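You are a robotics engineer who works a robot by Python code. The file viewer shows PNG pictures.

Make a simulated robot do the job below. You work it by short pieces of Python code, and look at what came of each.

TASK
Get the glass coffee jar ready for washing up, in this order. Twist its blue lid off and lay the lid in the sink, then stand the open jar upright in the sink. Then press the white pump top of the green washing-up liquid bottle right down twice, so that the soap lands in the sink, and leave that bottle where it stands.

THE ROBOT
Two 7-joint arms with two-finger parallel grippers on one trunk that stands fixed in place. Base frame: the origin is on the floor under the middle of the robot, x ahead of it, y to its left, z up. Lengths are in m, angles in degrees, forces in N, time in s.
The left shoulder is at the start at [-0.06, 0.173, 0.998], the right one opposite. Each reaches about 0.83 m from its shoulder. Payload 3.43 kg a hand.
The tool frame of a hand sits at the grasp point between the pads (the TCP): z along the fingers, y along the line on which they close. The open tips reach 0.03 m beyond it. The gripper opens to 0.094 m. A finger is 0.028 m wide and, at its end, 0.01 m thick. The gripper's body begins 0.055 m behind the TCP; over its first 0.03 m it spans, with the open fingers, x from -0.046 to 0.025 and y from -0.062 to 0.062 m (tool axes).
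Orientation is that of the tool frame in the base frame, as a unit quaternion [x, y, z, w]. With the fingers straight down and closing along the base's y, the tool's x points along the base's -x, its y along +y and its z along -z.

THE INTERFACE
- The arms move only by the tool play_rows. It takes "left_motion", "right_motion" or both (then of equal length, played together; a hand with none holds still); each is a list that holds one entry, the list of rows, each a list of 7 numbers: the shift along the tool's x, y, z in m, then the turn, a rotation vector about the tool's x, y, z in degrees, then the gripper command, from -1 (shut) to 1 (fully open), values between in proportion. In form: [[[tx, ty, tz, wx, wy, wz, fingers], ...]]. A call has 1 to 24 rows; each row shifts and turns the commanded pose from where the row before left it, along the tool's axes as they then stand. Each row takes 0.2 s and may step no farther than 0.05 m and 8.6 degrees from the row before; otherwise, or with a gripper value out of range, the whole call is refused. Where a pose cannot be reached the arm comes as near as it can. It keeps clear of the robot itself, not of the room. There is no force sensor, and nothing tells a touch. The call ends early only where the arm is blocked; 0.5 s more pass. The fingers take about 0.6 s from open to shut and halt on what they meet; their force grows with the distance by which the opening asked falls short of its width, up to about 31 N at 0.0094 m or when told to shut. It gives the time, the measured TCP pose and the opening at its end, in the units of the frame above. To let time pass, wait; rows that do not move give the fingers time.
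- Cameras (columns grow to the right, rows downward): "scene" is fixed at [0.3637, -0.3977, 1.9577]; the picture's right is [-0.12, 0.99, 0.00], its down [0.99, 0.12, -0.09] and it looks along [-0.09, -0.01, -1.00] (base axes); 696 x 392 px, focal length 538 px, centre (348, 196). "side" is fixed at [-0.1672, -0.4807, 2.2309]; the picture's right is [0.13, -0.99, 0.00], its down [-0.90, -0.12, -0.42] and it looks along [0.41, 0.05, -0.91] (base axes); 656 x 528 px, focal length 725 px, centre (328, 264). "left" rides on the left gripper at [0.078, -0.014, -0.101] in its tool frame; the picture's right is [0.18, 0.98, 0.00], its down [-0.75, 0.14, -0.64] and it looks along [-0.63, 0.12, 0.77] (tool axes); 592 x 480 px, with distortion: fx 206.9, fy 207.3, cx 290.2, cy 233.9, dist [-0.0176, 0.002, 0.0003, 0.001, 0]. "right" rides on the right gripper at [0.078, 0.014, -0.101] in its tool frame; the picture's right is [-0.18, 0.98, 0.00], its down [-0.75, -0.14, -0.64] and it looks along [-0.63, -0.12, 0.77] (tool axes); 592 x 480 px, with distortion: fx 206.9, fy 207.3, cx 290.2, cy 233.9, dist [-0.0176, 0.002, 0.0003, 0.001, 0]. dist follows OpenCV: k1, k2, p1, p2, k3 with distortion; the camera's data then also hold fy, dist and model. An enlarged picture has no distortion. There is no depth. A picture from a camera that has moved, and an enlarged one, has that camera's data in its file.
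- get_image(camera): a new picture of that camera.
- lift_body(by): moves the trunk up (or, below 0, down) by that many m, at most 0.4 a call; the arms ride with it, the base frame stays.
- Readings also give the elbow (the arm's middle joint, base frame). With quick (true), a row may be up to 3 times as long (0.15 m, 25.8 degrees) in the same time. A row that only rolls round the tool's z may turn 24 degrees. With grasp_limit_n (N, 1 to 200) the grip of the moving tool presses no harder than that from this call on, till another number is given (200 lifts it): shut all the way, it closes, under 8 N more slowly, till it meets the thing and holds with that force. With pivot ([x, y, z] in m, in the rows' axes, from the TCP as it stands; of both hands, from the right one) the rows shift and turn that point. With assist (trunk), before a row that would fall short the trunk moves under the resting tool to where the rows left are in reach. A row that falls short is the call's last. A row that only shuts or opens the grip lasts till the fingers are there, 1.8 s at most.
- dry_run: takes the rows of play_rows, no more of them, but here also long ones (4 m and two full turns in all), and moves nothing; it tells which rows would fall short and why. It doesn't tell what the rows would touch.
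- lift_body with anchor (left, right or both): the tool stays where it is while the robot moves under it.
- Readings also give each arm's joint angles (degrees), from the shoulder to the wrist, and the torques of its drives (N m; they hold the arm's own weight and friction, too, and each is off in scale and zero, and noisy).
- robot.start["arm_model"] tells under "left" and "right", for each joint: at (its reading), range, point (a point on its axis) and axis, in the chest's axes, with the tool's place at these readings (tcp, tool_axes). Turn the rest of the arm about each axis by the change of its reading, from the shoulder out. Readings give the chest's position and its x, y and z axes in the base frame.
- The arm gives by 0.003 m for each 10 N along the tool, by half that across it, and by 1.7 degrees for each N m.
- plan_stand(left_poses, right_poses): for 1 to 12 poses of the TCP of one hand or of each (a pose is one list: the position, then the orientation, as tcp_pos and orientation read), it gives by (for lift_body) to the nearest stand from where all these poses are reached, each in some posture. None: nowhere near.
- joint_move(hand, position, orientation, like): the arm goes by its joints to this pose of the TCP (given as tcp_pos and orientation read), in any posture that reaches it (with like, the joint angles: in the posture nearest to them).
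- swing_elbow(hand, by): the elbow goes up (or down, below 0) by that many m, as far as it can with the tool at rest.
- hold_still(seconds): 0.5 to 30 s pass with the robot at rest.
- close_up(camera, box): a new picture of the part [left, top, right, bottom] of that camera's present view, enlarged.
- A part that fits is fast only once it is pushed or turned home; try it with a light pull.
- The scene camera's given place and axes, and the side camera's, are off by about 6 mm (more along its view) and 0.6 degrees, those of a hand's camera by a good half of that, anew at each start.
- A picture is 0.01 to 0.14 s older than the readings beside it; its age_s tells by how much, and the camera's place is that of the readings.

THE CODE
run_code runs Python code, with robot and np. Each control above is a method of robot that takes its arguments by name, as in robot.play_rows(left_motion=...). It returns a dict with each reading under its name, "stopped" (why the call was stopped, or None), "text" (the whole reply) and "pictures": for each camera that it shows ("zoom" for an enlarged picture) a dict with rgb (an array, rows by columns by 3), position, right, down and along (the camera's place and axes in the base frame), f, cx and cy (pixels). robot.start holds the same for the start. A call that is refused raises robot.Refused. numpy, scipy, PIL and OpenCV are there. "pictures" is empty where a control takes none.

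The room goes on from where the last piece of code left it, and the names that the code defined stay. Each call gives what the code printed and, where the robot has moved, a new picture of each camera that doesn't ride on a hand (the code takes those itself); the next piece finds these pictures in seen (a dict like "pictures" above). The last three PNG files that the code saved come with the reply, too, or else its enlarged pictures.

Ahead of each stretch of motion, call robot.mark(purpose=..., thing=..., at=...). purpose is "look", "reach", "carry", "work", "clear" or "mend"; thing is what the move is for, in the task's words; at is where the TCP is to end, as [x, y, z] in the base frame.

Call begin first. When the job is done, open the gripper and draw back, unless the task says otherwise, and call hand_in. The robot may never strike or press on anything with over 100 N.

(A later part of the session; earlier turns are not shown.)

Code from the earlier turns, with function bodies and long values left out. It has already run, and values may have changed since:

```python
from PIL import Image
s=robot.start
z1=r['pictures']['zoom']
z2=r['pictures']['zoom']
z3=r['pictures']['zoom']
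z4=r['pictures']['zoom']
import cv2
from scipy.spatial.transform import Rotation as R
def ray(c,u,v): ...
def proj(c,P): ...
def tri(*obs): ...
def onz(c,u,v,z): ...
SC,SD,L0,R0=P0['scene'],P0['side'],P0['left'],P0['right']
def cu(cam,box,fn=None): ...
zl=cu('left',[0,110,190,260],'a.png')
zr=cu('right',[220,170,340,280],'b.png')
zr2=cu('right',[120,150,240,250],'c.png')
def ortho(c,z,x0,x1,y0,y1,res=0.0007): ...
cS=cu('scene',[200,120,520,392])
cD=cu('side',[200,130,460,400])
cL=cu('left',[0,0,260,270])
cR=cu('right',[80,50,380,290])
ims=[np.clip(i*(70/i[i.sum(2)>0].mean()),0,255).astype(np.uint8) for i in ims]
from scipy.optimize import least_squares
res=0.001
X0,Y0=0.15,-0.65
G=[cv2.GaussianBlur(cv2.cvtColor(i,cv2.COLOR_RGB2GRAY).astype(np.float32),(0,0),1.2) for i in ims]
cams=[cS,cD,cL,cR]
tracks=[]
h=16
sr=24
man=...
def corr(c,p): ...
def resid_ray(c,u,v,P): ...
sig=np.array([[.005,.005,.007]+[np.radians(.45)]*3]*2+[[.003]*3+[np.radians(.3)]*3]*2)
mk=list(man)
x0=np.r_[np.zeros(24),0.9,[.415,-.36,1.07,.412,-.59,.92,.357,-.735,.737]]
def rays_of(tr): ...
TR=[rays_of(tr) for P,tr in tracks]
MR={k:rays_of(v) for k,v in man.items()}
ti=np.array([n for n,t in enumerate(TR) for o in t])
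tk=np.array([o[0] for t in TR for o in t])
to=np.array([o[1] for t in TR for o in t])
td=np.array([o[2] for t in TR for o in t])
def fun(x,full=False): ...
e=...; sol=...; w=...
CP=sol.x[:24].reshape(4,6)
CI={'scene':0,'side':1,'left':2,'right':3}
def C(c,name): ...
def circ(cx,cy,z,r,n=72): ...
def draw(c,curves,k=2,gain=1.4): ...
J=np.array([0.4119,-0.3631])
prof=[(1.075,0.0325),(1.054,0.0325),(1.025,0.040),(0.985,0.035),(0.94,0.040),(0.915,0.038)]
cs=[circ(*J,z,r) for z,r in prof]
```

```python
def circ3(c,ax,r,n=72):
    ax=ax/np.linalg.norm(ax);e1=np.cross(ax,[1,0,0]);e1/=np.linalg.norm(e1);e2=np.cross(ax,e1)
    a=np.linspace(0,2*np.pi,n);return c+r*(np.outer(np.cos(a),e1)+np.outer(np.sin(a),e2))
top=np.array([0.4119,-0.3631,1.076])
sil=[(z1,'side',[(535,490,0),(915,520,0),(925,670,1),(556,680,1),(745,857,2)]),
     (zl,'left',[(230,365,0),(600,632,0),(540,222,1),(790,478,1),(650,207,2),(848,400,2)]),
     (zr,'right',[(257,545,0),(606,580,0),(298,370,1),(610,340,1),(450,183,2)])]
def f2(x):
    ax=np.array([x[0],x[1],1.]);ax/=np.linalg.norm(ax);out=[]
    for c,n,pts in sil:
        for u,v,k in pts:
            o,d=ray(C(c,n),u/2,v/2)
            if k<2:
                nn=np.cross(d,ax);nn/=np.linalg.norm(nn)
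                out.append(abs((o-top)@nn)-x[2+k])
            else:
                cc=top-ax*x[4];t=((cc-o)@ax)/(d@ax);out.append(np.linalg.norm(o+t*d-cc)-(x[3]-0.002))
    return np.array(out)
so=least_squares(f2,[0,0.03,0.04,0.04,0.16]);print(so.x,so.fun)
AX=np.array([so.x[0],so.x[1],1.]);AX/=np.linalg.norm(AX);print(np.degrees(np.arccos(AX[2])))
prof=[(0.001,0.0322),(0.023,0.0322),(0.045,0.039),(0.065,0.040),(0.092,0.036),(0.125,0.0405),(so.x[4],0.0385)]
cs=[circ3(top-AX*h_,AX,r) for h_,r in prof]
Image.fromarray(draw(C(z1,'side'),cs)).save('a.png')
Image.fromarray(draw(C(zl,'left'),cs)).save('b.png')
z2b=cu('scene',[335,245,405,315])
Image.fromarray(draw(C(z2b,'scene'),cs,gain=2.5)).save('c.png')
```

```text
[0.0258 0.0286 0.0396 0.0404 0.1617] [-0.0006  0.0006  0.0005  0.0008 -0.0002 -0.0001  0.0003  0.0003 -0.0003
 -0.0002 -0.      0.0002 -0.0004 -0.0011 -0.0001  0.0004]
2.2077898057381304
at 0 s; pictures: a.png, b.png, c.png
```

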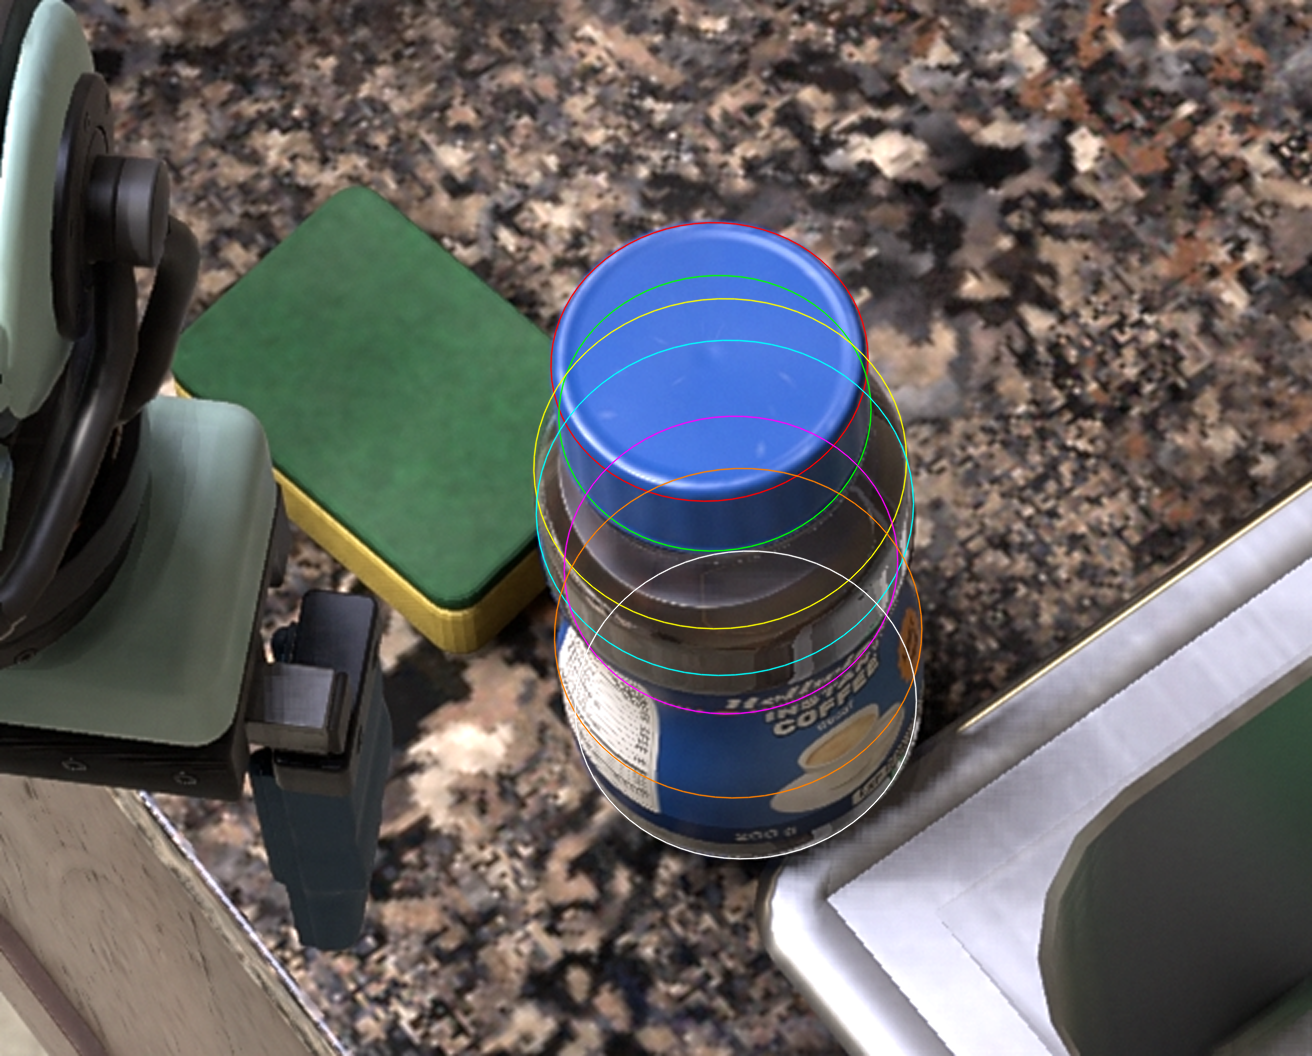

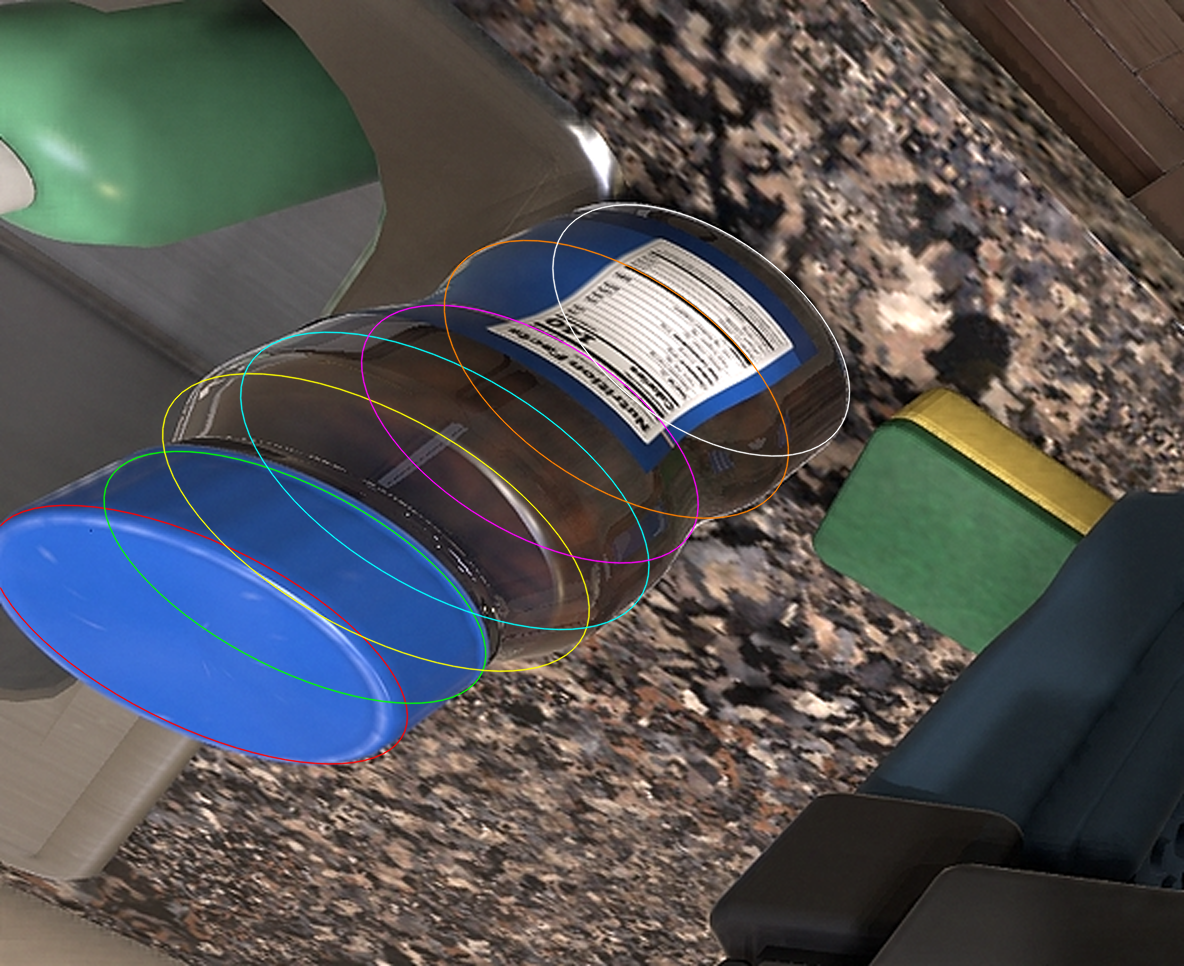

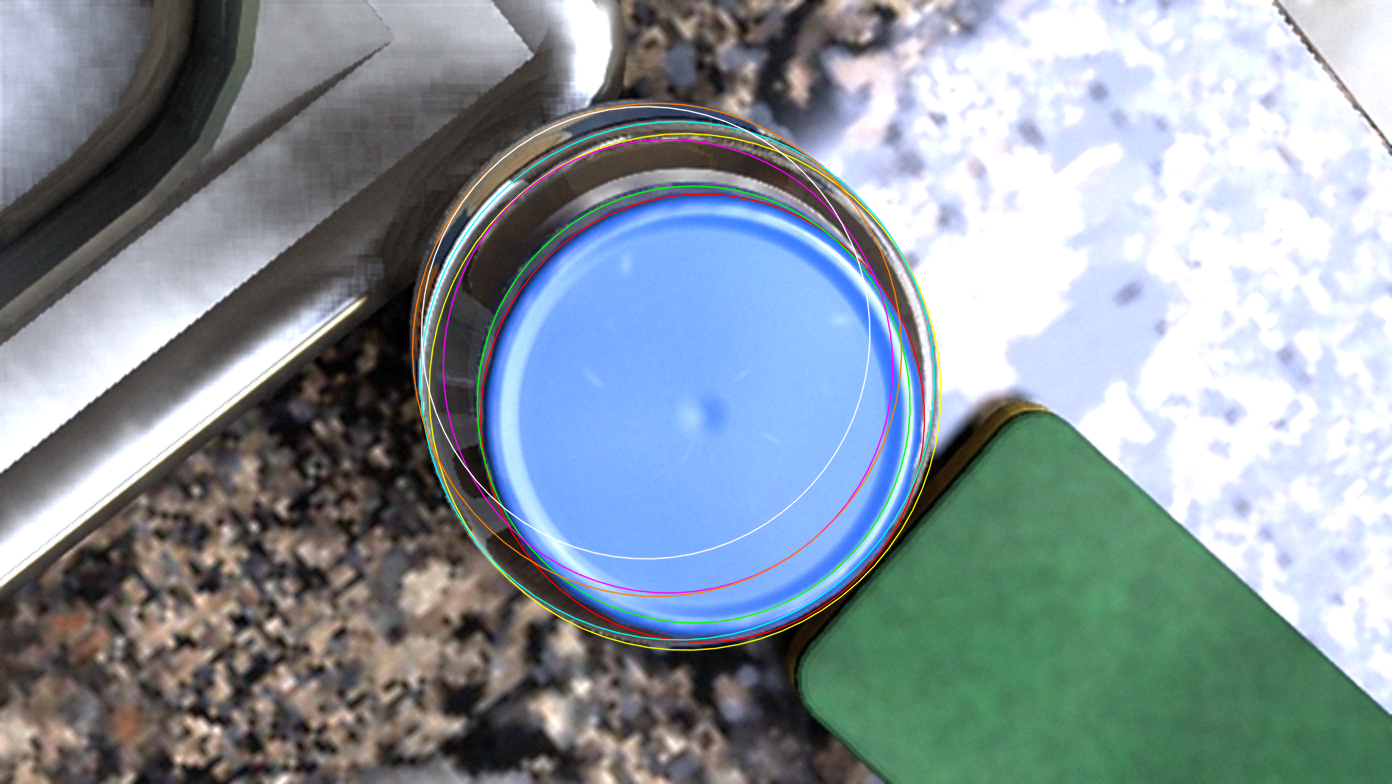

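```python
sc=C(SC,'scene');sd=C(SD,'side');rr=C(R0,'right')
print('floor corners scene');
for uv in [(207,108),(106,190),(207,333),(322,245)]: print(onz(sc,*uv,0.745))
print('top opening')
for uv in [(203,76),(58,175),(193,358),(335,247)]: print(onz(sc,*uv,0.912))
for uv in [(343,297),(474,203),(630,360),(497,478)]: print(onz(sd,*uv,0.912))
print('tap',tri((sc,133,221),(sd,529,272)))
print('shelf',tri((sc,2,203),(sd,607,192)))
print('spout',tri((C(z3,'side'),378,236),(C(z4,'scene'),273,163),(C(zr2,'right'),186,291)))
print('sponge',tri((C(z1,'side'),228,303),(C(z2,'scene'),411,168),(C(zr,'right'),352,165)),tri((C(z1,'side'),88,185),(C(z2,'scene'),532,274),(C(zr,'right'),499,226)))
print('edge',onz(sc,283,70,0.911),onz(sc,533,390,0.911))
a=cu('scene',[0,40,400,392],'a.png');b=cu('side',[300,130,656,528],'b.png')
dn=[0,1,0,0]
for nm,p in [('pump',[0.407,-0.594,0.95]),('pumplow',[0.407,-0.594,0.92]),('lid',[0.412,-0.363,1.075]),('sinklid',[0.24,-0.72,0.775]),('sinkjar',[0.26,-0.62,0.89])]:
    try: print(nm,robot.plan_stand(right_poses=[p+dn])['text'])
    except Exception as e: print(nm,e)
```

```text
floor corners scene
[ 0.0823 -0.7708  0.745 ]
[ 0.2988 -0.9709  0.745 ]
[ 0.5856 -0.6951  0.745 ]
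[ 0.3617 -0.4672  0.745 ]
top opening
[ 0.0571 -0.7376  0.912 ]
[ 0.2898 -0.9914  0.912 ]
[ 0.6043 -0.6741  0.912 ]
[ 0.3625 -0.4326  0.912 ]
[ 0.3598 -0.4394  0.912 ]
[ 0.604  -0.6832  0.912 ]
[ 0.3043 -0.991   0.912 ]
[ 0.0552 -0.7502  0.912 ]
tap (array([ 0.3618, -0.747 ,  1.1189]), [0.0018, 0.0018])
shelf (array([ 0.3612, -0.7798,  1.3906]), [0.0038, 0.0038])
spout (array([ 0.3689, -0.6301,  0.9193]), [0.0006, 0.0004, 0.001])
sponge (array([ 0.4119, -0.3027,  0.9374]), [0.0007, 0.0014, 0.001]) (array([ 0.4618, -0.2297,  0.9408]), [0.0012, 0.0005, 0.0007])
edge [ 0.0251 -0.5804  0.911 ] [ 0.5827 -0.0283  0.911 ]
pump by: None
pumplow by: None
lid by: 0.0
sinklid by: None
sinkjar by: 0.0
at 0 s; pictures: scene, side, a.png, b.png
```

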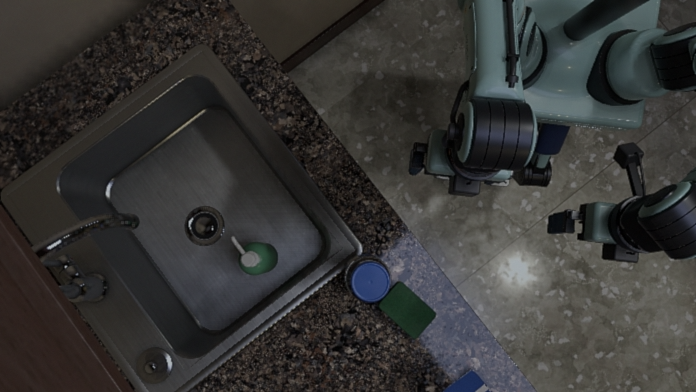

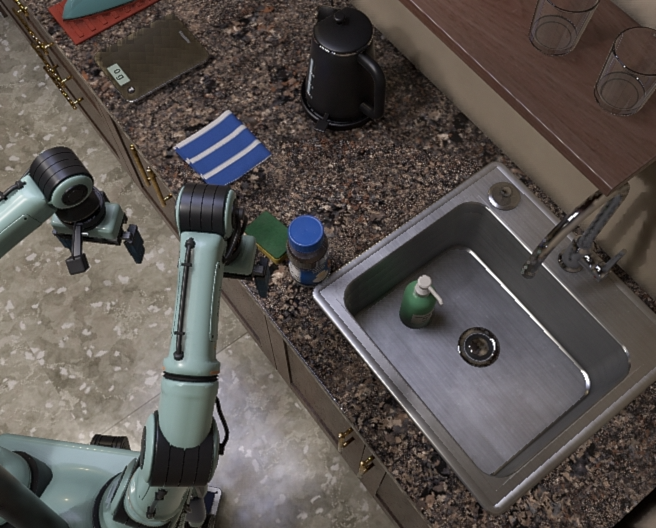

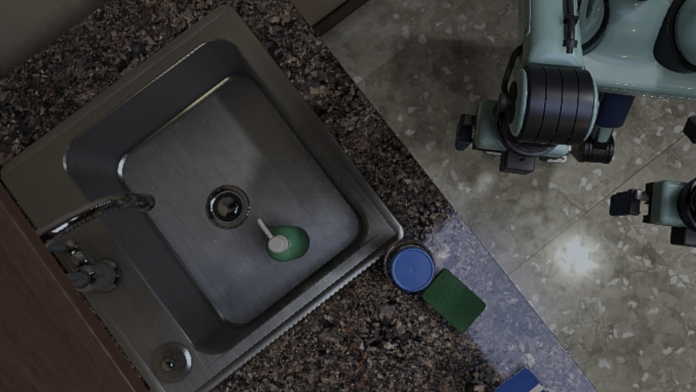

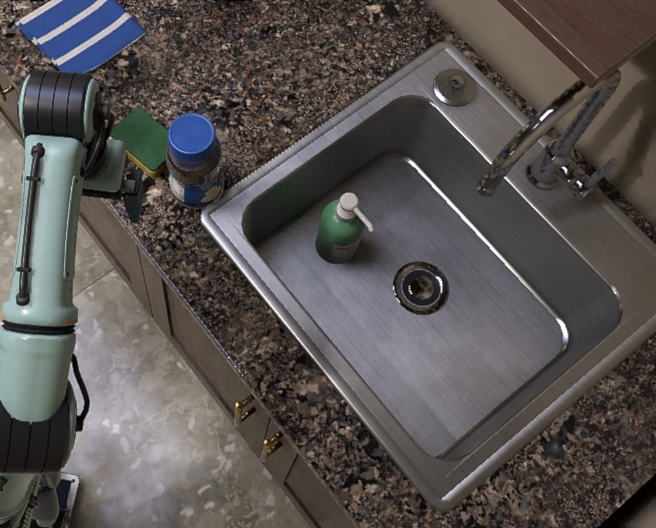

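```python
AM=s['arm_model']
last=dict(s)
def chest(rd=None):
    rd=rd or last
    return np.array(rd['chest position']),np.array(rd['chest axes']).T
def fk(hand,q,rd=None,pts=False):
    m=AM[hand];Rm=np.eye(3);t=np.zeros(3);P=[];A=[]
    for i in range(7):
        p=np.array(m['point'][i]);a=np.array(m['axis'][i]);a=a/np.linalg.norm(a)
        P.append(Rm@p+t);A.append(Rm@a)
        Ri=R.from_rotvec(a*np.radians(q[i]-m['at'][i])).as_matrix()
        t=Rm@(p-Ri@p)+t;Rm=Rm@Ri
    cp,cR_=chest(rd)
    pos=cp+cR_@(Rm@np.array(m['tcp'])+t);Rt=cR_@Rm@np.array(m['tool_axes']).T
    if pts: return pos,Rt,cp+np.array(P)@cR_.T,np.array(A)@cR_.T
    return pos,Rt
def ik(hand,pos,Rt,q0,n=60):
    q=np.array(q0,float);rg=np.array(AM[hand]['range'])
    for i in range(n):
        p,Rm,P,A=fk(hand,q,pts=True)
        e=np.r_[pos-p,0.3*R.from_matrix(Rt@Rm.T).as_rotvec()]
        if np.linalg.norm(e)<1e-5:break
        Jm=np.vstack([np.cross(A,p-P).T,0.3*A.T])
        dq=Jm.T@np.linalg.solve(Jm@Jm.T+1e-4*np.eye(6),e)
        dq*=min(1,0.2/abs(dq).max())
        q=np.clip(q+np.degrees(dq),rg[:,0],rg[:,1])
    return q,np.linalg.norm(e)
for h_ in('left','right'): print(fk(h_,s[h_+'_joint angles'],pts=True)[:3],s[h_+'_tcp_pos'],s[h_+'_elbow'])
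def Rz(a): return R.from_euler('z',a,degrees=True).as_matrix()
def frame(zax,xh):
    z=np.array(zax,float);z/=np.linalg.norm(z);x=np.array(xh,float);x=x-z*(x@z);x/=np.linalg.norm(x)
    return np.stack([x,np.cross(z,x),z],1)
def hd(a): return np.array([np.cos(np.radians(a)),np.sin(np.radians(a)),0])
UP=np.array([0,0,1.])
W=top-AX*0.088
print('waist',W)
rng=np.random.default_rng(0)
for head in(-35,-45):
    RL=frame(hd(head)*np.cos(np.radians(3))-UP*np.sin(np.radians(3)),AX)
    for k in range(10):
        q0=np.array(s['left_joint angles'])+rng.normal(0,1,7)*[20,20,50,10,60,50,120]
        q,e=ik('left',W,RL,q0,150)
        if e<1e-3: print(head,q.round(0),fk('left',q,pts=True)[2][3])
for a in (0,30,60,90,180):
    RR=frame(-AX,hd(a))
    q,e=ik('right',top+AX*0.009,RR,np.array(s['right_joint angles'])+[0,0,0,0,0,0,180-a],150);print(a,q.round(0),round(e,4),fk('right',q,pts=True)[2][3])
```

```text
(array([ 0.2919, -0.0546,  1.1843]), array([[-1.    , -0.0015,  0.002 ],
       [-0.0014,  1.    , -0.0014],
       [-0.002 , -0.0014, -1.    ]]), array([[-0.0819,  0.1202,  0.8505],
       [-0.0601,  0.1744,  0.9974],
       [-0.0237,  0.1704,  1.0869],
       [ 0.0824,  0.1339,  1.2859],
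       [ 0.1498,  0.0821,  1.3416],
       [ 0.2915, -0.0544,  1.3894],
       [ 0.2916, -0.0544,  1.3193]])) [0.2918, -0.0557, 1.184] [0.0848, 0.1343, 1.2853]
(array([ 0.2383, -0.2734,  1.2406]), array([[-1.    , -0.0007,  0.0002],
       [-0.0007,  1.    ,  0.0004],
       [-0.0002,  0.0004, -1.    ]]), array([[-0.0818, -0.1182,  0.8505],
       [-0.06  , -0.1724,  0.9974],
       [-0.0603, -0.2037,  1.0889],
       [-0.0262, -0.2712,  1.3045],
       [ 0.0503, -0.2805,  1.3707],
       [ 0.2382, -0.2735,  1.4456],
       [ 0.2383, -0.2735,  1.3756]])) [0.2385, -0.2749, 1.2409] [-0.0253, -0.2699, 1.3055]
waist [ 0.4096 -0.3656  0.9881]
-35 [-93. 106. -92.  81.  -3. -22. -91.] [-0.0403 -0.1488  1.0169]
-35 [ -92.  117. -106.   81.  164.   24.  117.] [-0.0388 -0.1479  0.9675]
-35 [ -62.   64.  -12.   80. -152.   45.  -25.] [ 0.1171 -0.0358  1.1695]
-35 [-47.  63.  11.  80.  24. -51. 138.] [ 0.1661 -0.0008  1.1502]
-35 [ -92.  117. -106.   81.  164.   24.  117.] [-0.0388 -0.1479  0.9675]
-35 [-35.  68.  30.  80.  19. -56. 123.] [0.2023 0.025  1.1159]
-35 [-61.  63. -10.  80.  28. -46. 153.] [ 0.122  -0.0322  1.1687]
-35 [-74.  68. -33.  80.  30. -38. 172.] [ 0.0685 -0.0705  1.1668]
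-35 [ -82.   75.  -48.   80.   29.  -33. -172.] [ 0.0318 -0.0968  1.1497]
-45 [-24.  70.  44.  83.   8. -47. 117.] [0.2317 0.064  1.0862]
-45 [-62.  62. -17.  83.   9. -41. 172.] [ 0.1207 -0.0269  1.1762]
-45 [-37.  62.  20.  83.   9. -45. 138.] [0.1958 0.0347 1.1395]
0 [ 13.  23.  10.  51. -25.  97. 171.] 0.0 [ 0.1303 -0.2958  1.2293]
30 [ 13.  23.  10.  51. -25.  97. 141.] 0.0 [ 0.1303 -0.2959  1.2292]
60 [ 13.  23.  10.  51. -25.  97. 111.] 0.0 [ 0.1303 -0.2959  1.2292]
90 [ 13.  23.  10.  51. -25.  97.  81.] 0.0 [ 0.1303 -0.2959  1.2292]
180 [ 13.  23.  10.  51. -25.  97.  -9.] 0.0 [ 0.1303 -0.2959  1.2292]
at 0 s; pictures: none, as the robot has not moved
```

```python
from scipy.spatial.transform import Slerp
def meas(h,rd=None):
    rd=rd or last
    return np.array(rd[h+'_tcp_pos']),R.from_quat(rd[h+'_orientation']).as_matrix()
CMD={h:meas(h) for h in('left','right')}
def torows(start,poses,g):
    rows=[];p0,R0_=start
    gs=g if hasattr(g,'__len__') else [g]*len(poses)
    for (p,Rm),gg in zip(poses,gs):
        rows.append([float(a) for a in np.r_[R0_.T@(p-p0),np.degrees(R.from_matrix(R0_.T@Rm).as_rotvec()),gg]]);p0,R0_=p,Rm
    return rows
def stats(rows):
    a=np.array(rows);return len(a),np.linalg.norm(a[:,:3],axis=1).max().round(4),np.linalg.norm(a[:,3:6],axis=1).max().round(2)
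def prof_s(n,a=2,b=2):
    v=np.ones(n)
    for i in range(a): v[i]=min(v[i],(i+1)/(a+1))
    for i in range(b): v[n-1-i]=min(v[n-1-i],(i+1)/(b+1))
    return np.cumsum(v)/v.sum()
HEAD=-40
RL=frame(hd(HEAD)*np.cos(np.radians(3))-UP*np.sin(np.radians(3)),AX)
W=top-AX*0.089
PLg=W-RL[:,2]*0.003
PLp=W-RL[:,2]*0.095+UP*0.003
qL0=np.array(s['left_joint angles'])
qL1,e=ik('left',PLp,RL,[-45,60,10,90,10,-50,145]);print(qL1,e)
ss=prof_s(24,1,2)
fine=np.linspace(0,1,201);Rs=[fk('left',qL0+(qL1-qL0)*u) for u in fine]
arc=np.r_[0,np.cumsum([np.degrees(R.from_matrix(Rs[i][1].T@Rs[i+1][1]).magnitude()) for i in range(200)])];print('arc',arc[-1])
Lp=[]
for u in ss:
    uu=np.interp(u*arc[-1],arc,fine)
    Lp.append(fk('left',qL0+(qL1-qL0)*uu))
Lp[-1]=(PLp,RL)
print(np.array([p for p,_ in Lp]))
A0=10
RR0=frame(-AX,hd(A0));PRg=top+AX*0.009;PRp=top+AX*0.065
Rp=[]
for u in ss:
    ax=UP+(AX-UP)*u
    p=CMD['right'][0]+(PRp-CMD['right'][0])*u; p[2]=CMD['right'][0][2]+(PRp[2]-CMD['right'][0][2])*u**2
    Rp.append((p,frame(-ax,hd(180+(A0-180)*u))))
rl=torows(CMD['left'],Lp,1);rr_=torows(CMD['right'],Rp,1);print(stats(rl),stats(rr_))
d=robot.dry_run(left_motion=[rl],right_motion=[rr_]);print(d)
```

```text
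[-46.1048  50.1067  11.6382 107.9815  17.7546 -61.3473 145.8845] 4.592994605783309e-06
arc 156.49706977486895
[[ 0.2982 -0.0723  1.1736]
 [ 0.3083 -0.1066  1.1539]
 [ 0.3157 -0.1387  1.1365]
 [ 0.3209 -0.1685  1.1211]
 [ 0.3245 -0.1959  1.1077]
 [ 0.3269 -0.2208  1.096 ]
 [ 0.3285 -0.2433  1.0857]
 [ 0.3295 -0.2633  1.0766]
 [ 0.3302 -0.2811  1.0685]
 [ 0.3308 -0.2965  1.0613]
 [ 0.3314 -0.3098  1.0548]
 [ 0.332  -0.3209  1.0489]
 [ 0.3327 -0.3298  1.0434]
 [ 0.3335 -0.3366  1.0381]
 [ 0.3345 -0.3414  1.0331]
 [ 0.3355 -0.3441  1.0282]
 [ 0.3365 -0.3447  1.0234]
 [ 0.3375 -0.3432  1.0186]
 [ 0.3383 -0.3397  1.0137]
 [ 0.3388 -0.3341  1.0089]
 [ 0.3388 -0.3264  1.0042]
 [ 0.3383 -0.3166  0.9995]
 [ 0.3375 -0.3089  0.9965]
 [ 0.3369 -0.3047  0.995 ]]
(24, np.float64(0.0408), np.float64(6.96)) (24, np.float64(0.012), np.float64(7.56))
{'stopped': None, 'text': 'every row is in reach', 'every row is in reach': '', 'pictures': {}}
at 0 s; pictures: scene, side
```

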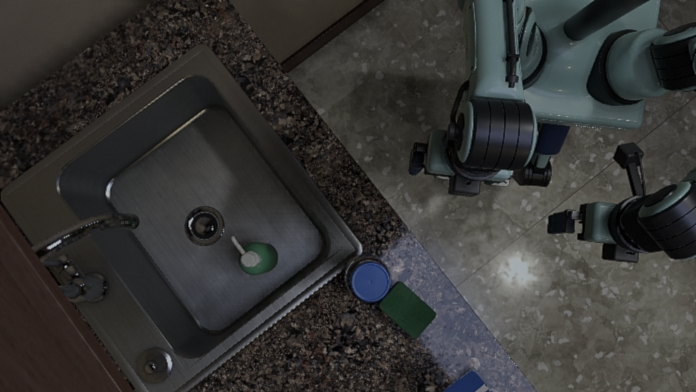

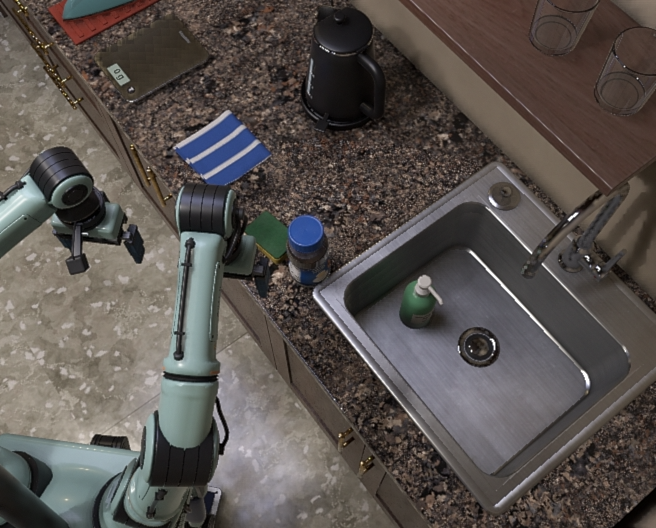

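```python
def box(x0,x1,y0,y1,z0,z1,st=0.008):
    g=[np.linspace(a,b,max(2,int((b-a)/st)+1)) for a,b in((x0,x1),(y0,y1),(z0,z1))]
    P=np.stack(np.meshgrid(*g,indexing='ij'),-1);m=np.ones(P.shape[:3],bool);m[1:-1,1:-1,1:-1]=False
    return P[m]
def handpts(h,gap=0.094):
    g=gap/2;sy=-0.014 if h=='left' else 0.014
    f=[box(-.014,.014,g,g+.012,0.005,0.03),box(-.014,.014,g,g+.025,-.055,0.005)]
    f+= [a*[1,-1,1] for a in f]
    return np.vstack(f+[box(-.046,.03,-.066,.066,-.135,-.055),box(.03,.10,sy-.025,sy+.025,-.135,-.085),box(-.045,.045,-.05,.05,-.25,-.135)])
from scipy.spatial import cKDTree
def world(h,pose,gap=0.094): return pose[0]+handpts(h,gap)@pose[1].T
def jar_d(P):
    t=(top-P)@AX;r=np.linalg.norm(top-P-np.outer(t,AX),axis=1)
    rad=np.interp(t,[0,.025,.045,.065,.09,.12,.165],[.0325,.0325,.039,.04,.0365,.0405,.0405])
    return np.hypot(np.maximum(r-rad,0),np.maximum(np.maximum(-t,t-.165),0)).min()
def straight_q(u):
    q=qL0+(qL1-qL0)*u
    tgt=CMD['left'][0]+(PLp-CMD['left'][0])*(1-(1-u)**1.3)+np.sin(np.pi*u)*np.array([-0.01,0.01,0])
    for i in range(30):
        p,Rm,P,A=fk('left',q,pts=True);Jm=np.cross(A,p-P).T[:,:4]
        q[:4]+=np.degrees(np.linalg.pinv(Jm)@(tgt-p))
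    return q
fine=np.linspace(0,1,101);Qs=[straight_q(u) for u in fine];Rs=[fk('left',q) for q in Qs]
arc=np.r_[0,np.cumsum([np.degrees(R.from_matrix(Rs[i][1].T@Rs[i+1][1]).magnitude()) for i in range(100)])];print('arc',arc[-1])
Lp=[];
for u in ss:
    q=straight_q(np.interp(u*arc[-1],arc,fine));Lp.append(fk('left',q))
Lp[-1]=(PLp,RL)
q=qL0.copy()
for a,b in zip(Lp,Rp):
    wl,wr=world('left',a),world('right',b);q,e=ik('left',*a,q)
    print(a[0],q.round(0),'jar %.3f %.3f hands %.3f zmin %.3f'%(jar_d(wl),jar_d(wr),cKDTree(wl).query(wr)[0].min(),wl[:,2].min()))
rl=torows(CMD['left'],Lp,1);rr_=torows(CMD['right'],Rp,1);print(stats(rl),stats(rr_))
d=robot.dry_run(left_motion=[rl],right_motion=[rr_]);print(d['text'])
wl=world('left',(PLg,RL),0.074)
print([round(cKDTree(wl).query(world('right',(PRg,frame(-AX,hd(a))),0.094))[0].min(),3) for a in range(0,360,20)])
```

```text
arc 156.5579491776081
[ 0.2926 -0.0638  1.1772] [-58.  25. -10.  63. -14.  99.  47.] jar 0.239 0.186 hands 0.075 zmin 1.144
[ 0.294  -0.079   1.1644] [-58.  23. -10.  69. -12.  90.  52.] jar 0.222 0.185 hands 0.069 zmin 1.126
[ 0.2953 -0.0932  1.1525] [-58.  21. -10.  74. -10.  82.  57.] jar 0.205 0.184 hands 0.064 zmin 1.109
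[ 0.2967 -0.1068  1.1412] [-58.  19. -11.  79.  -8.  74.  61.] jar 0.190 0.181 hands 0.061 zmin 1.093
[ 0.2981 -0.1198  1.1304] [-58.  18. -11.  84.  -6.  66.  66.] jar 0.177 0.171 hands 0.063 zmin 1.079
[ 0.2995 -0.1324  1.12  ] [-58.  18. -11.  88.  -4.  58.  70.] jar 0.164 0.161 hands 0.065 zmin 1.065
[ 0.3011 -0.1447  1.11  ] [-58.  17. -11.  92.  -2.  51.  74.] jar 0.152 0.150 hands 0.068 zmin 1.052
[ 0.3027 -0.1568  1.1004] [-58.  17. -12.  95.   0.  44.  78.] jar 0.139 0.140 hands 0.074 zmin 1.040
[ 0.3044 -0.1687  1.091 ] [-58.  18. -12.  98.   3.  37.  82.] jar 0.128 0.131 hands 0.081 zmin 1.029
[ 0.3063 -0.1804  1.0818] [-57.  18. -12. 101.   6.  29.  85.] jar 0.117 0.122 hands 0.088 zmin 1.019
[ 0.3083 -0.192   1.073 ] [-57.  19. -11. 104.   9.  22.  87.] jar 0.107 0.115 hands 0.095 zmin 1.010
[ 0.3105 -0.2035  1.0643] [-55.  20.  -9. 106.  14.  15.  89.] jar 0.098 0.109 hands 0.091 zmin 1.002
[ 0.3127 -0.2148  1.0559] [-53.  22.  -6. 108.  19.   8.  90.] jar 0.090 0.104 hands 0.083 zmin 0.995
[ 0.3151 -0.2259  1.0478] [-48.  23.   1. 110.  23.   0.  90.] jar 0.083 0.098 hands 0.075 zmin 0.989
[ 0.3176 -0.2368  1.04  ] [-41.  26.   9. 111.  25.  -7.  92.] jar 0.077 0.093 hands 0.068 zmin 0.984
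[ 0.3201 -0.2474  1.0325] [-36.  29.  16. 112.  25. -15.  96.] jar 0.072 0.087 hands 0.065 zmin 0.980
[ 0.3227 -0.2577  1.0254] [-33.  32.  21. 113.  23. -23. 101.] jar 0.065 0.081 hands 0.064 zmin 0.977
[ 0.3253 -0.2675  1.0187] [-31.  36.  25. 113.  22. -31. 106.] jar 0.058 0.074 hands 0.068 zmin 0.972
[ 0.3279 -0.2768  1.0125] [-30.  40.  27. 113.  20. -38. 111.] jar 0.051 0.067 hands 0.075 zmin 0.965
[ 0.3305 -0.2854  1.0069] [-29.  44.  29. 112.  19. -45. 116.] jar 0.046 0.059 hands 0.083 zmin 0.960
[ 0.3329 -0.2932  1.0019] [-29.  48.  31. 111.  18. -52. 121.] jar 0.042 0.052 hands 0.090 zmin 0.957
[ 0.3351 -0.2998  0.9978] [-29.  52.  32. 110.  16. -59. 125.] jar 0.040 0.044 hands 0.102 zmin 0.955
[ 0.3364 -0.3034  0.9957] [-30.  54.  33. 108.  15. -63. 128.] jar 0.040 0.040 hands 0.107 zmin 0.953
[ 0.3369 -0.3047  0.995 ] [-30.  56.  33. 108.  15. -66. 130.] jar 0.040 0.038 hands 0.106 zmin 0.949
(24, np.float64(0.0199), np.float64(6.96)) (24, np.float64(0.012), np.float64(7.56))
every row is in reach
[np.float64(0.027), np.float64(0.014), np.float64(0.01), np.float64(0.011), np.float64(0.019), np.float64(0.036), np.float64(0.042), np.float64(0.053), np.float64(0.042), np.float64(0.027), np.float64(0.014), np.float64(0.01), np.float64(0.011), np.float64(0.019), np.float64(0.036), np.float64(0.042), np.float64(0.053), np.float64(0.042)]
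at 0 s; pictures: scene, side
```

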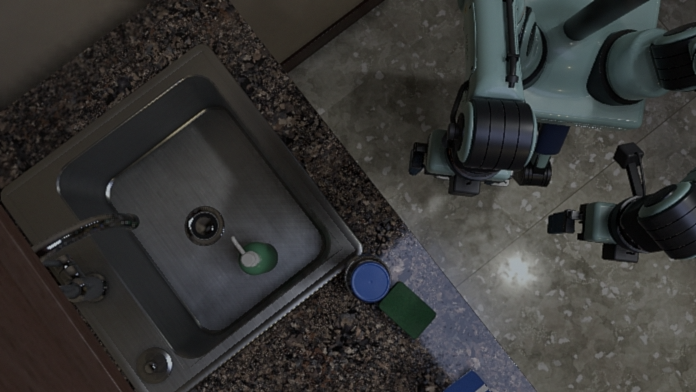

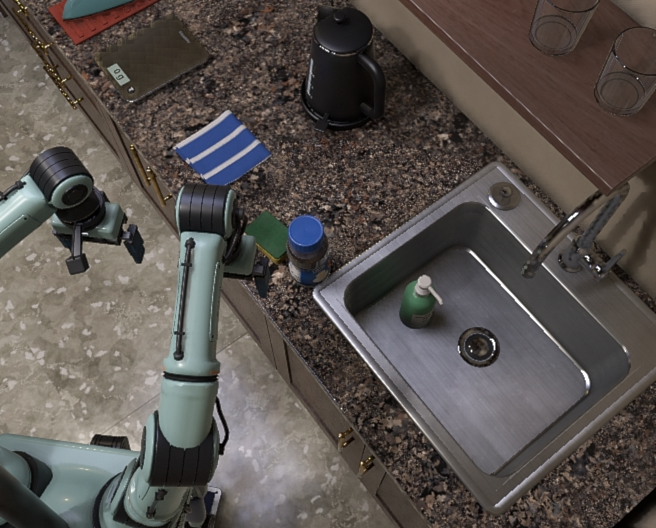

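```python
def show(r):
    print('stopped',r['stopped'],'t',r.get('t'))
    for h in('left','right'):
        if h+'_tcp_pos' in r:
            p,Rm=meas(h,r)
            print(h,p,'err mm',((p-CMD[h][0])*1000).round(1),'deg',np.degrees(R.from_matrix(Rm@CMD[h][1].T).as_rotvec()).round(1),'gap',r[h+'_finger_gap'],'\n  q',r[h+'_joint angles'],'tau',r[h+'_joint torques'],'el',r[h+'_elbow'])
    print('chest',r.get('chest position'))
def play(L=None,Rr=None,gl=1,gr=1,**kw):
    a={}
    if L is not None: a['left_motion']=[torows(CMD['left'],L,gl)]
    if Rr is not None: a['right_motion']=[torows(CMD['right'],Rr,gr)]
    r=robot.play_rows(**a,**kw)
    if L is not None: CMD['left']=L[-1]
    if Rr is not None: CMD['right']=Rr[-1]
    last.update({k:v for k,v in r.items() if k!='pictures'});show(r)
    if r['stopped']: print(r['text'])
    return r
def dry(L=None,Rr=None,gl=1,gr=1):
    a={}
    if L is not None: a['left_motion']=[torows(CMD['left'],L,gl)];print(stats(a['left_motion'][0]))
    if Rr is not None: a['right_motion']=[torows(CMD['right'],Rr,gr)];print(stats(a['right_motion'][0]))
    t=robot.dry_run(**a)['text'];print(t);return t
robot.mark(purpose='reach',thing='glass coffee jar and its blue lid',at=[float(a) for a in PLp])
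r=play(Lp,Rp)
print(r['text'])
iL=robot.get_image(camera='left')['pictures']['left'];iR=robot.get_image(camera='right')['pictures']['right']
def Ch(c,h):
    # hand-camera correction carried in the tool frame
    R0_=meas(h,s)[1];Rn=meas(h)[1];p=CP[CI[h]]
    return corr(c,np.r_[Rn@R0_.T@p[:3],Rn@R0_.T@p[3:]])
Image.fromarray(draw(Ch(iL,'left'),cs,gain=1)).save('a.png')
Image.fromarray(draw(Ch(iR,'right'),cs,gain=1.2)).save('b.png')
```

```text
stopped None t 5.5
left [ 0.3372 -0.3048  0.9951] err mm [ 0.3 -0.1  0.1] deg [ 0.   0.1 -0.2] gap 0.0941 
  q [-29.6, 55.2, 32.9, 108.2, 15.1, -65.3, 129.8] tau [-5.01, -13.28, 5.83, -3.95, -0.81, -0.74, 0.0] el [0.2033, 0.0822, 1.1644]
right [ 0.4135 -0.3599  1.1441] err mm [-0.1  1.3  3.1] deg [ 0.1 -0.1  0. ] gap 0.0942 
  q [5.0, 29.8, 3.7, 27.4, -25.0, 112.4, 155.3] tau [-5.23, -14.72, 0.71, -5.11, -0.23, 0.06, 0.08] el [0.163, -0.2748, 1.2043]
chest [-0.0897, 0.001, 1.0018]
t: 5.5
left_tcp_pos: [0.3372, -0.3048, 0.9951]
left_orientation: [0.686, -0.236, 0.641, 0.249]
left_finger_gap: 0.0941
left_joint angles: [-29.6, 55.2, 32.9, 108.2, 15.1, -65.3, 129.8]
left_joint torques: [-5.01, -13.28, 5.83, -3.95, -0.81, -0.74, 0.0]
left_elbow: [0.2033, 0.0822, 1.1644]
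right_tcp_pos: [0.4135, -0.3599, 1.1441]
right_orientation: [0.996, 0.087, -0.013, 0.012]
right_finger_gap: 0.0942
right_joint angles: [5.0, 29.8, 3.7, 27.4, -25.0, 112.4, 155.3]
right_joint torques: [-5.23, -14.72, 0.71, -5.11, -0.23, 0.06, 0.08]
right_elbow: [0.163, -0.2748, 1.2043]
left joints allow a turn about the tool's z of: [230.0, -120.0]
right joints allow a turn about the tool's z of: [20.0, -330.0]
trunk travel left (down, up): [-0.275, 0.06]
chest position: [-0.0897, 0.001, 1.0018]
chest axes: [[0.9891, 0.0, -0.1472], [0.0, 1.0, 0.0], [0.1472, 0.0, 0.9891]]
at 5 s; pictures: scene, side, a.png, b.png
```

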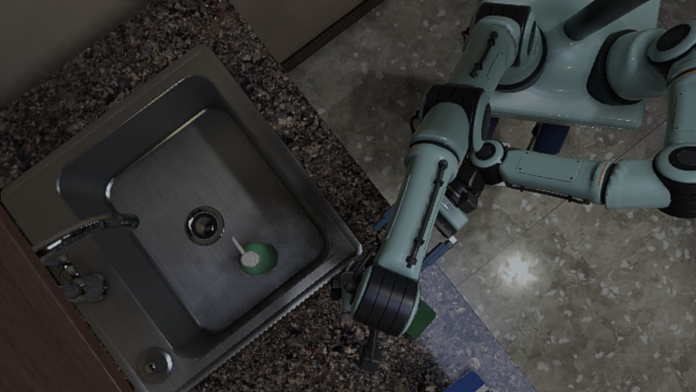

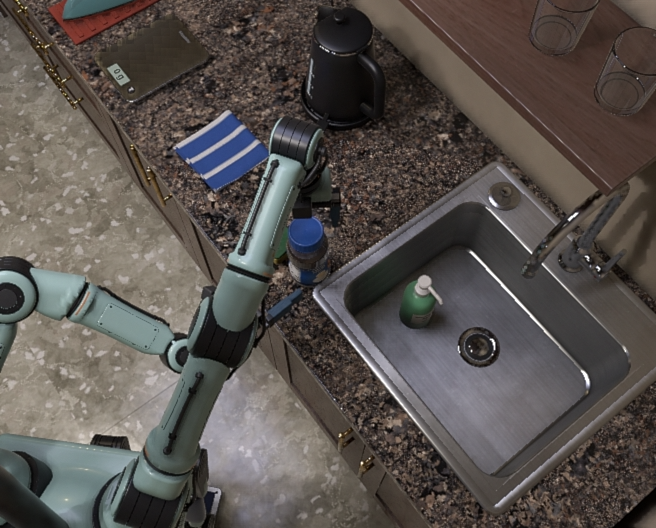

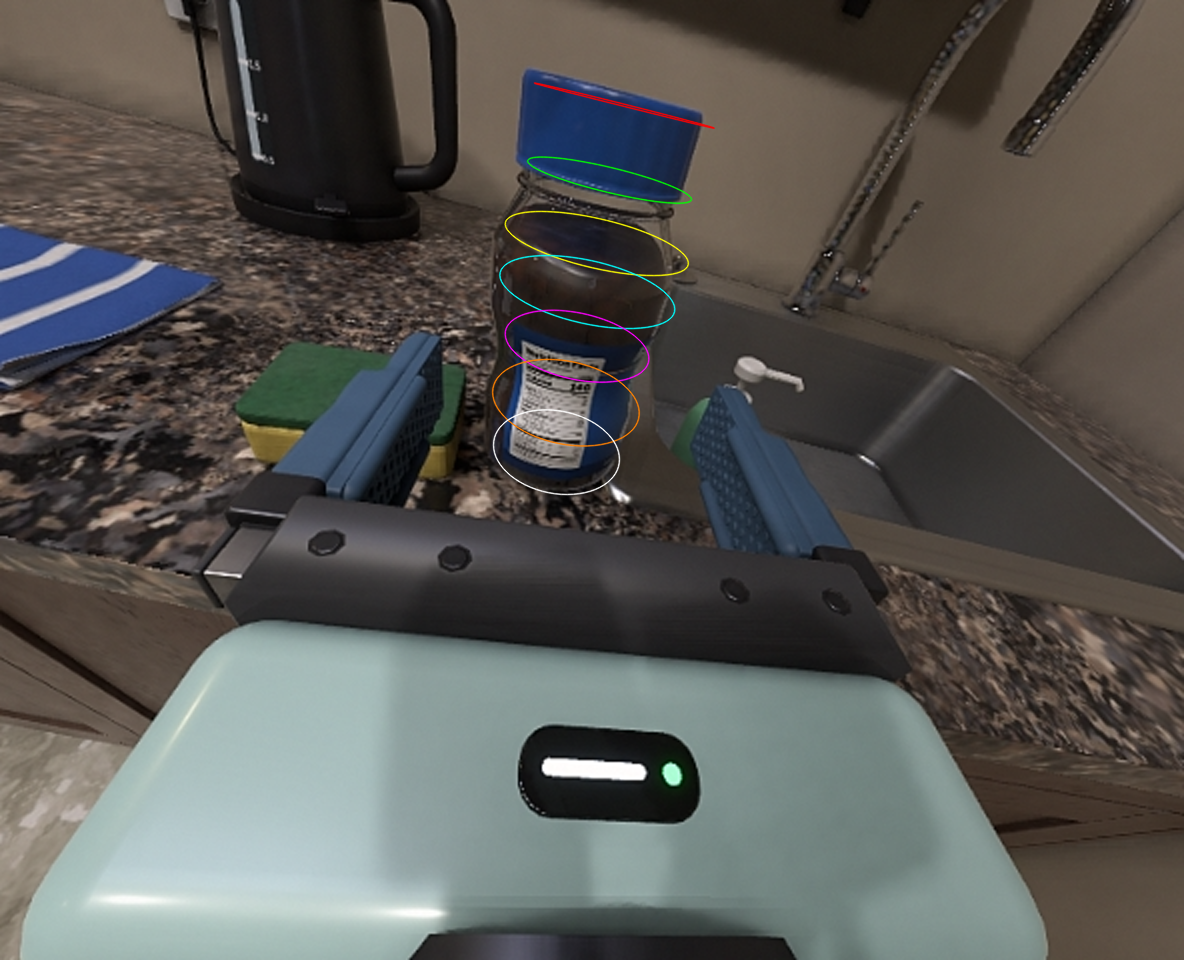

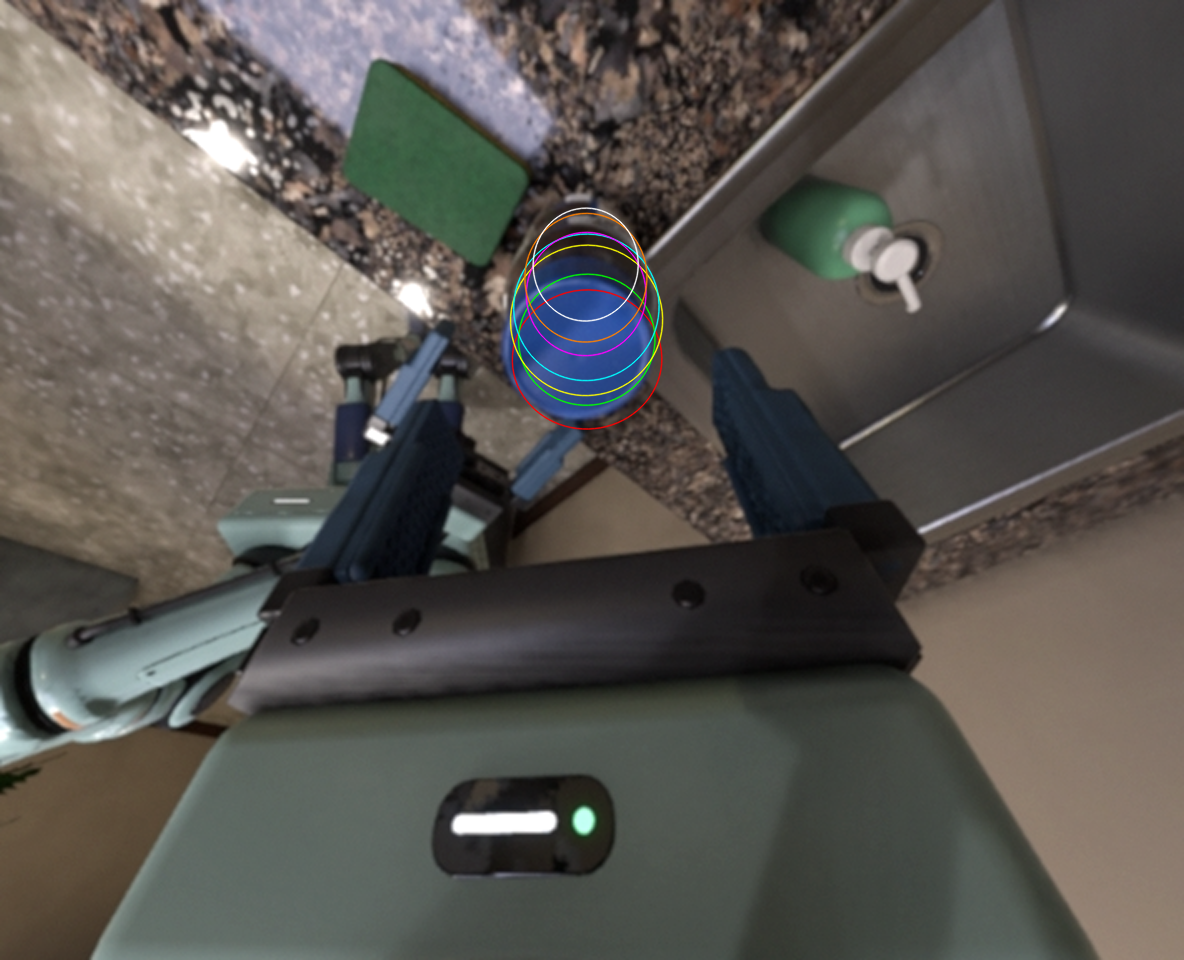

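```python
st1=dict(last)
bl=cu('left',[200,20,420,260],'a.png')
br=cu('right',[160,20,350,230],'b.png')
br2=cu('right',[370,70,490,170],'c.png')
bl2=cu('left',[340,150,440,240])
bR=cu('right',[100,0,480,260]);bL=cu('left',[0,100,330,300])
```

```text
at 5 s; pictures: a.png, b.png, c.png
```

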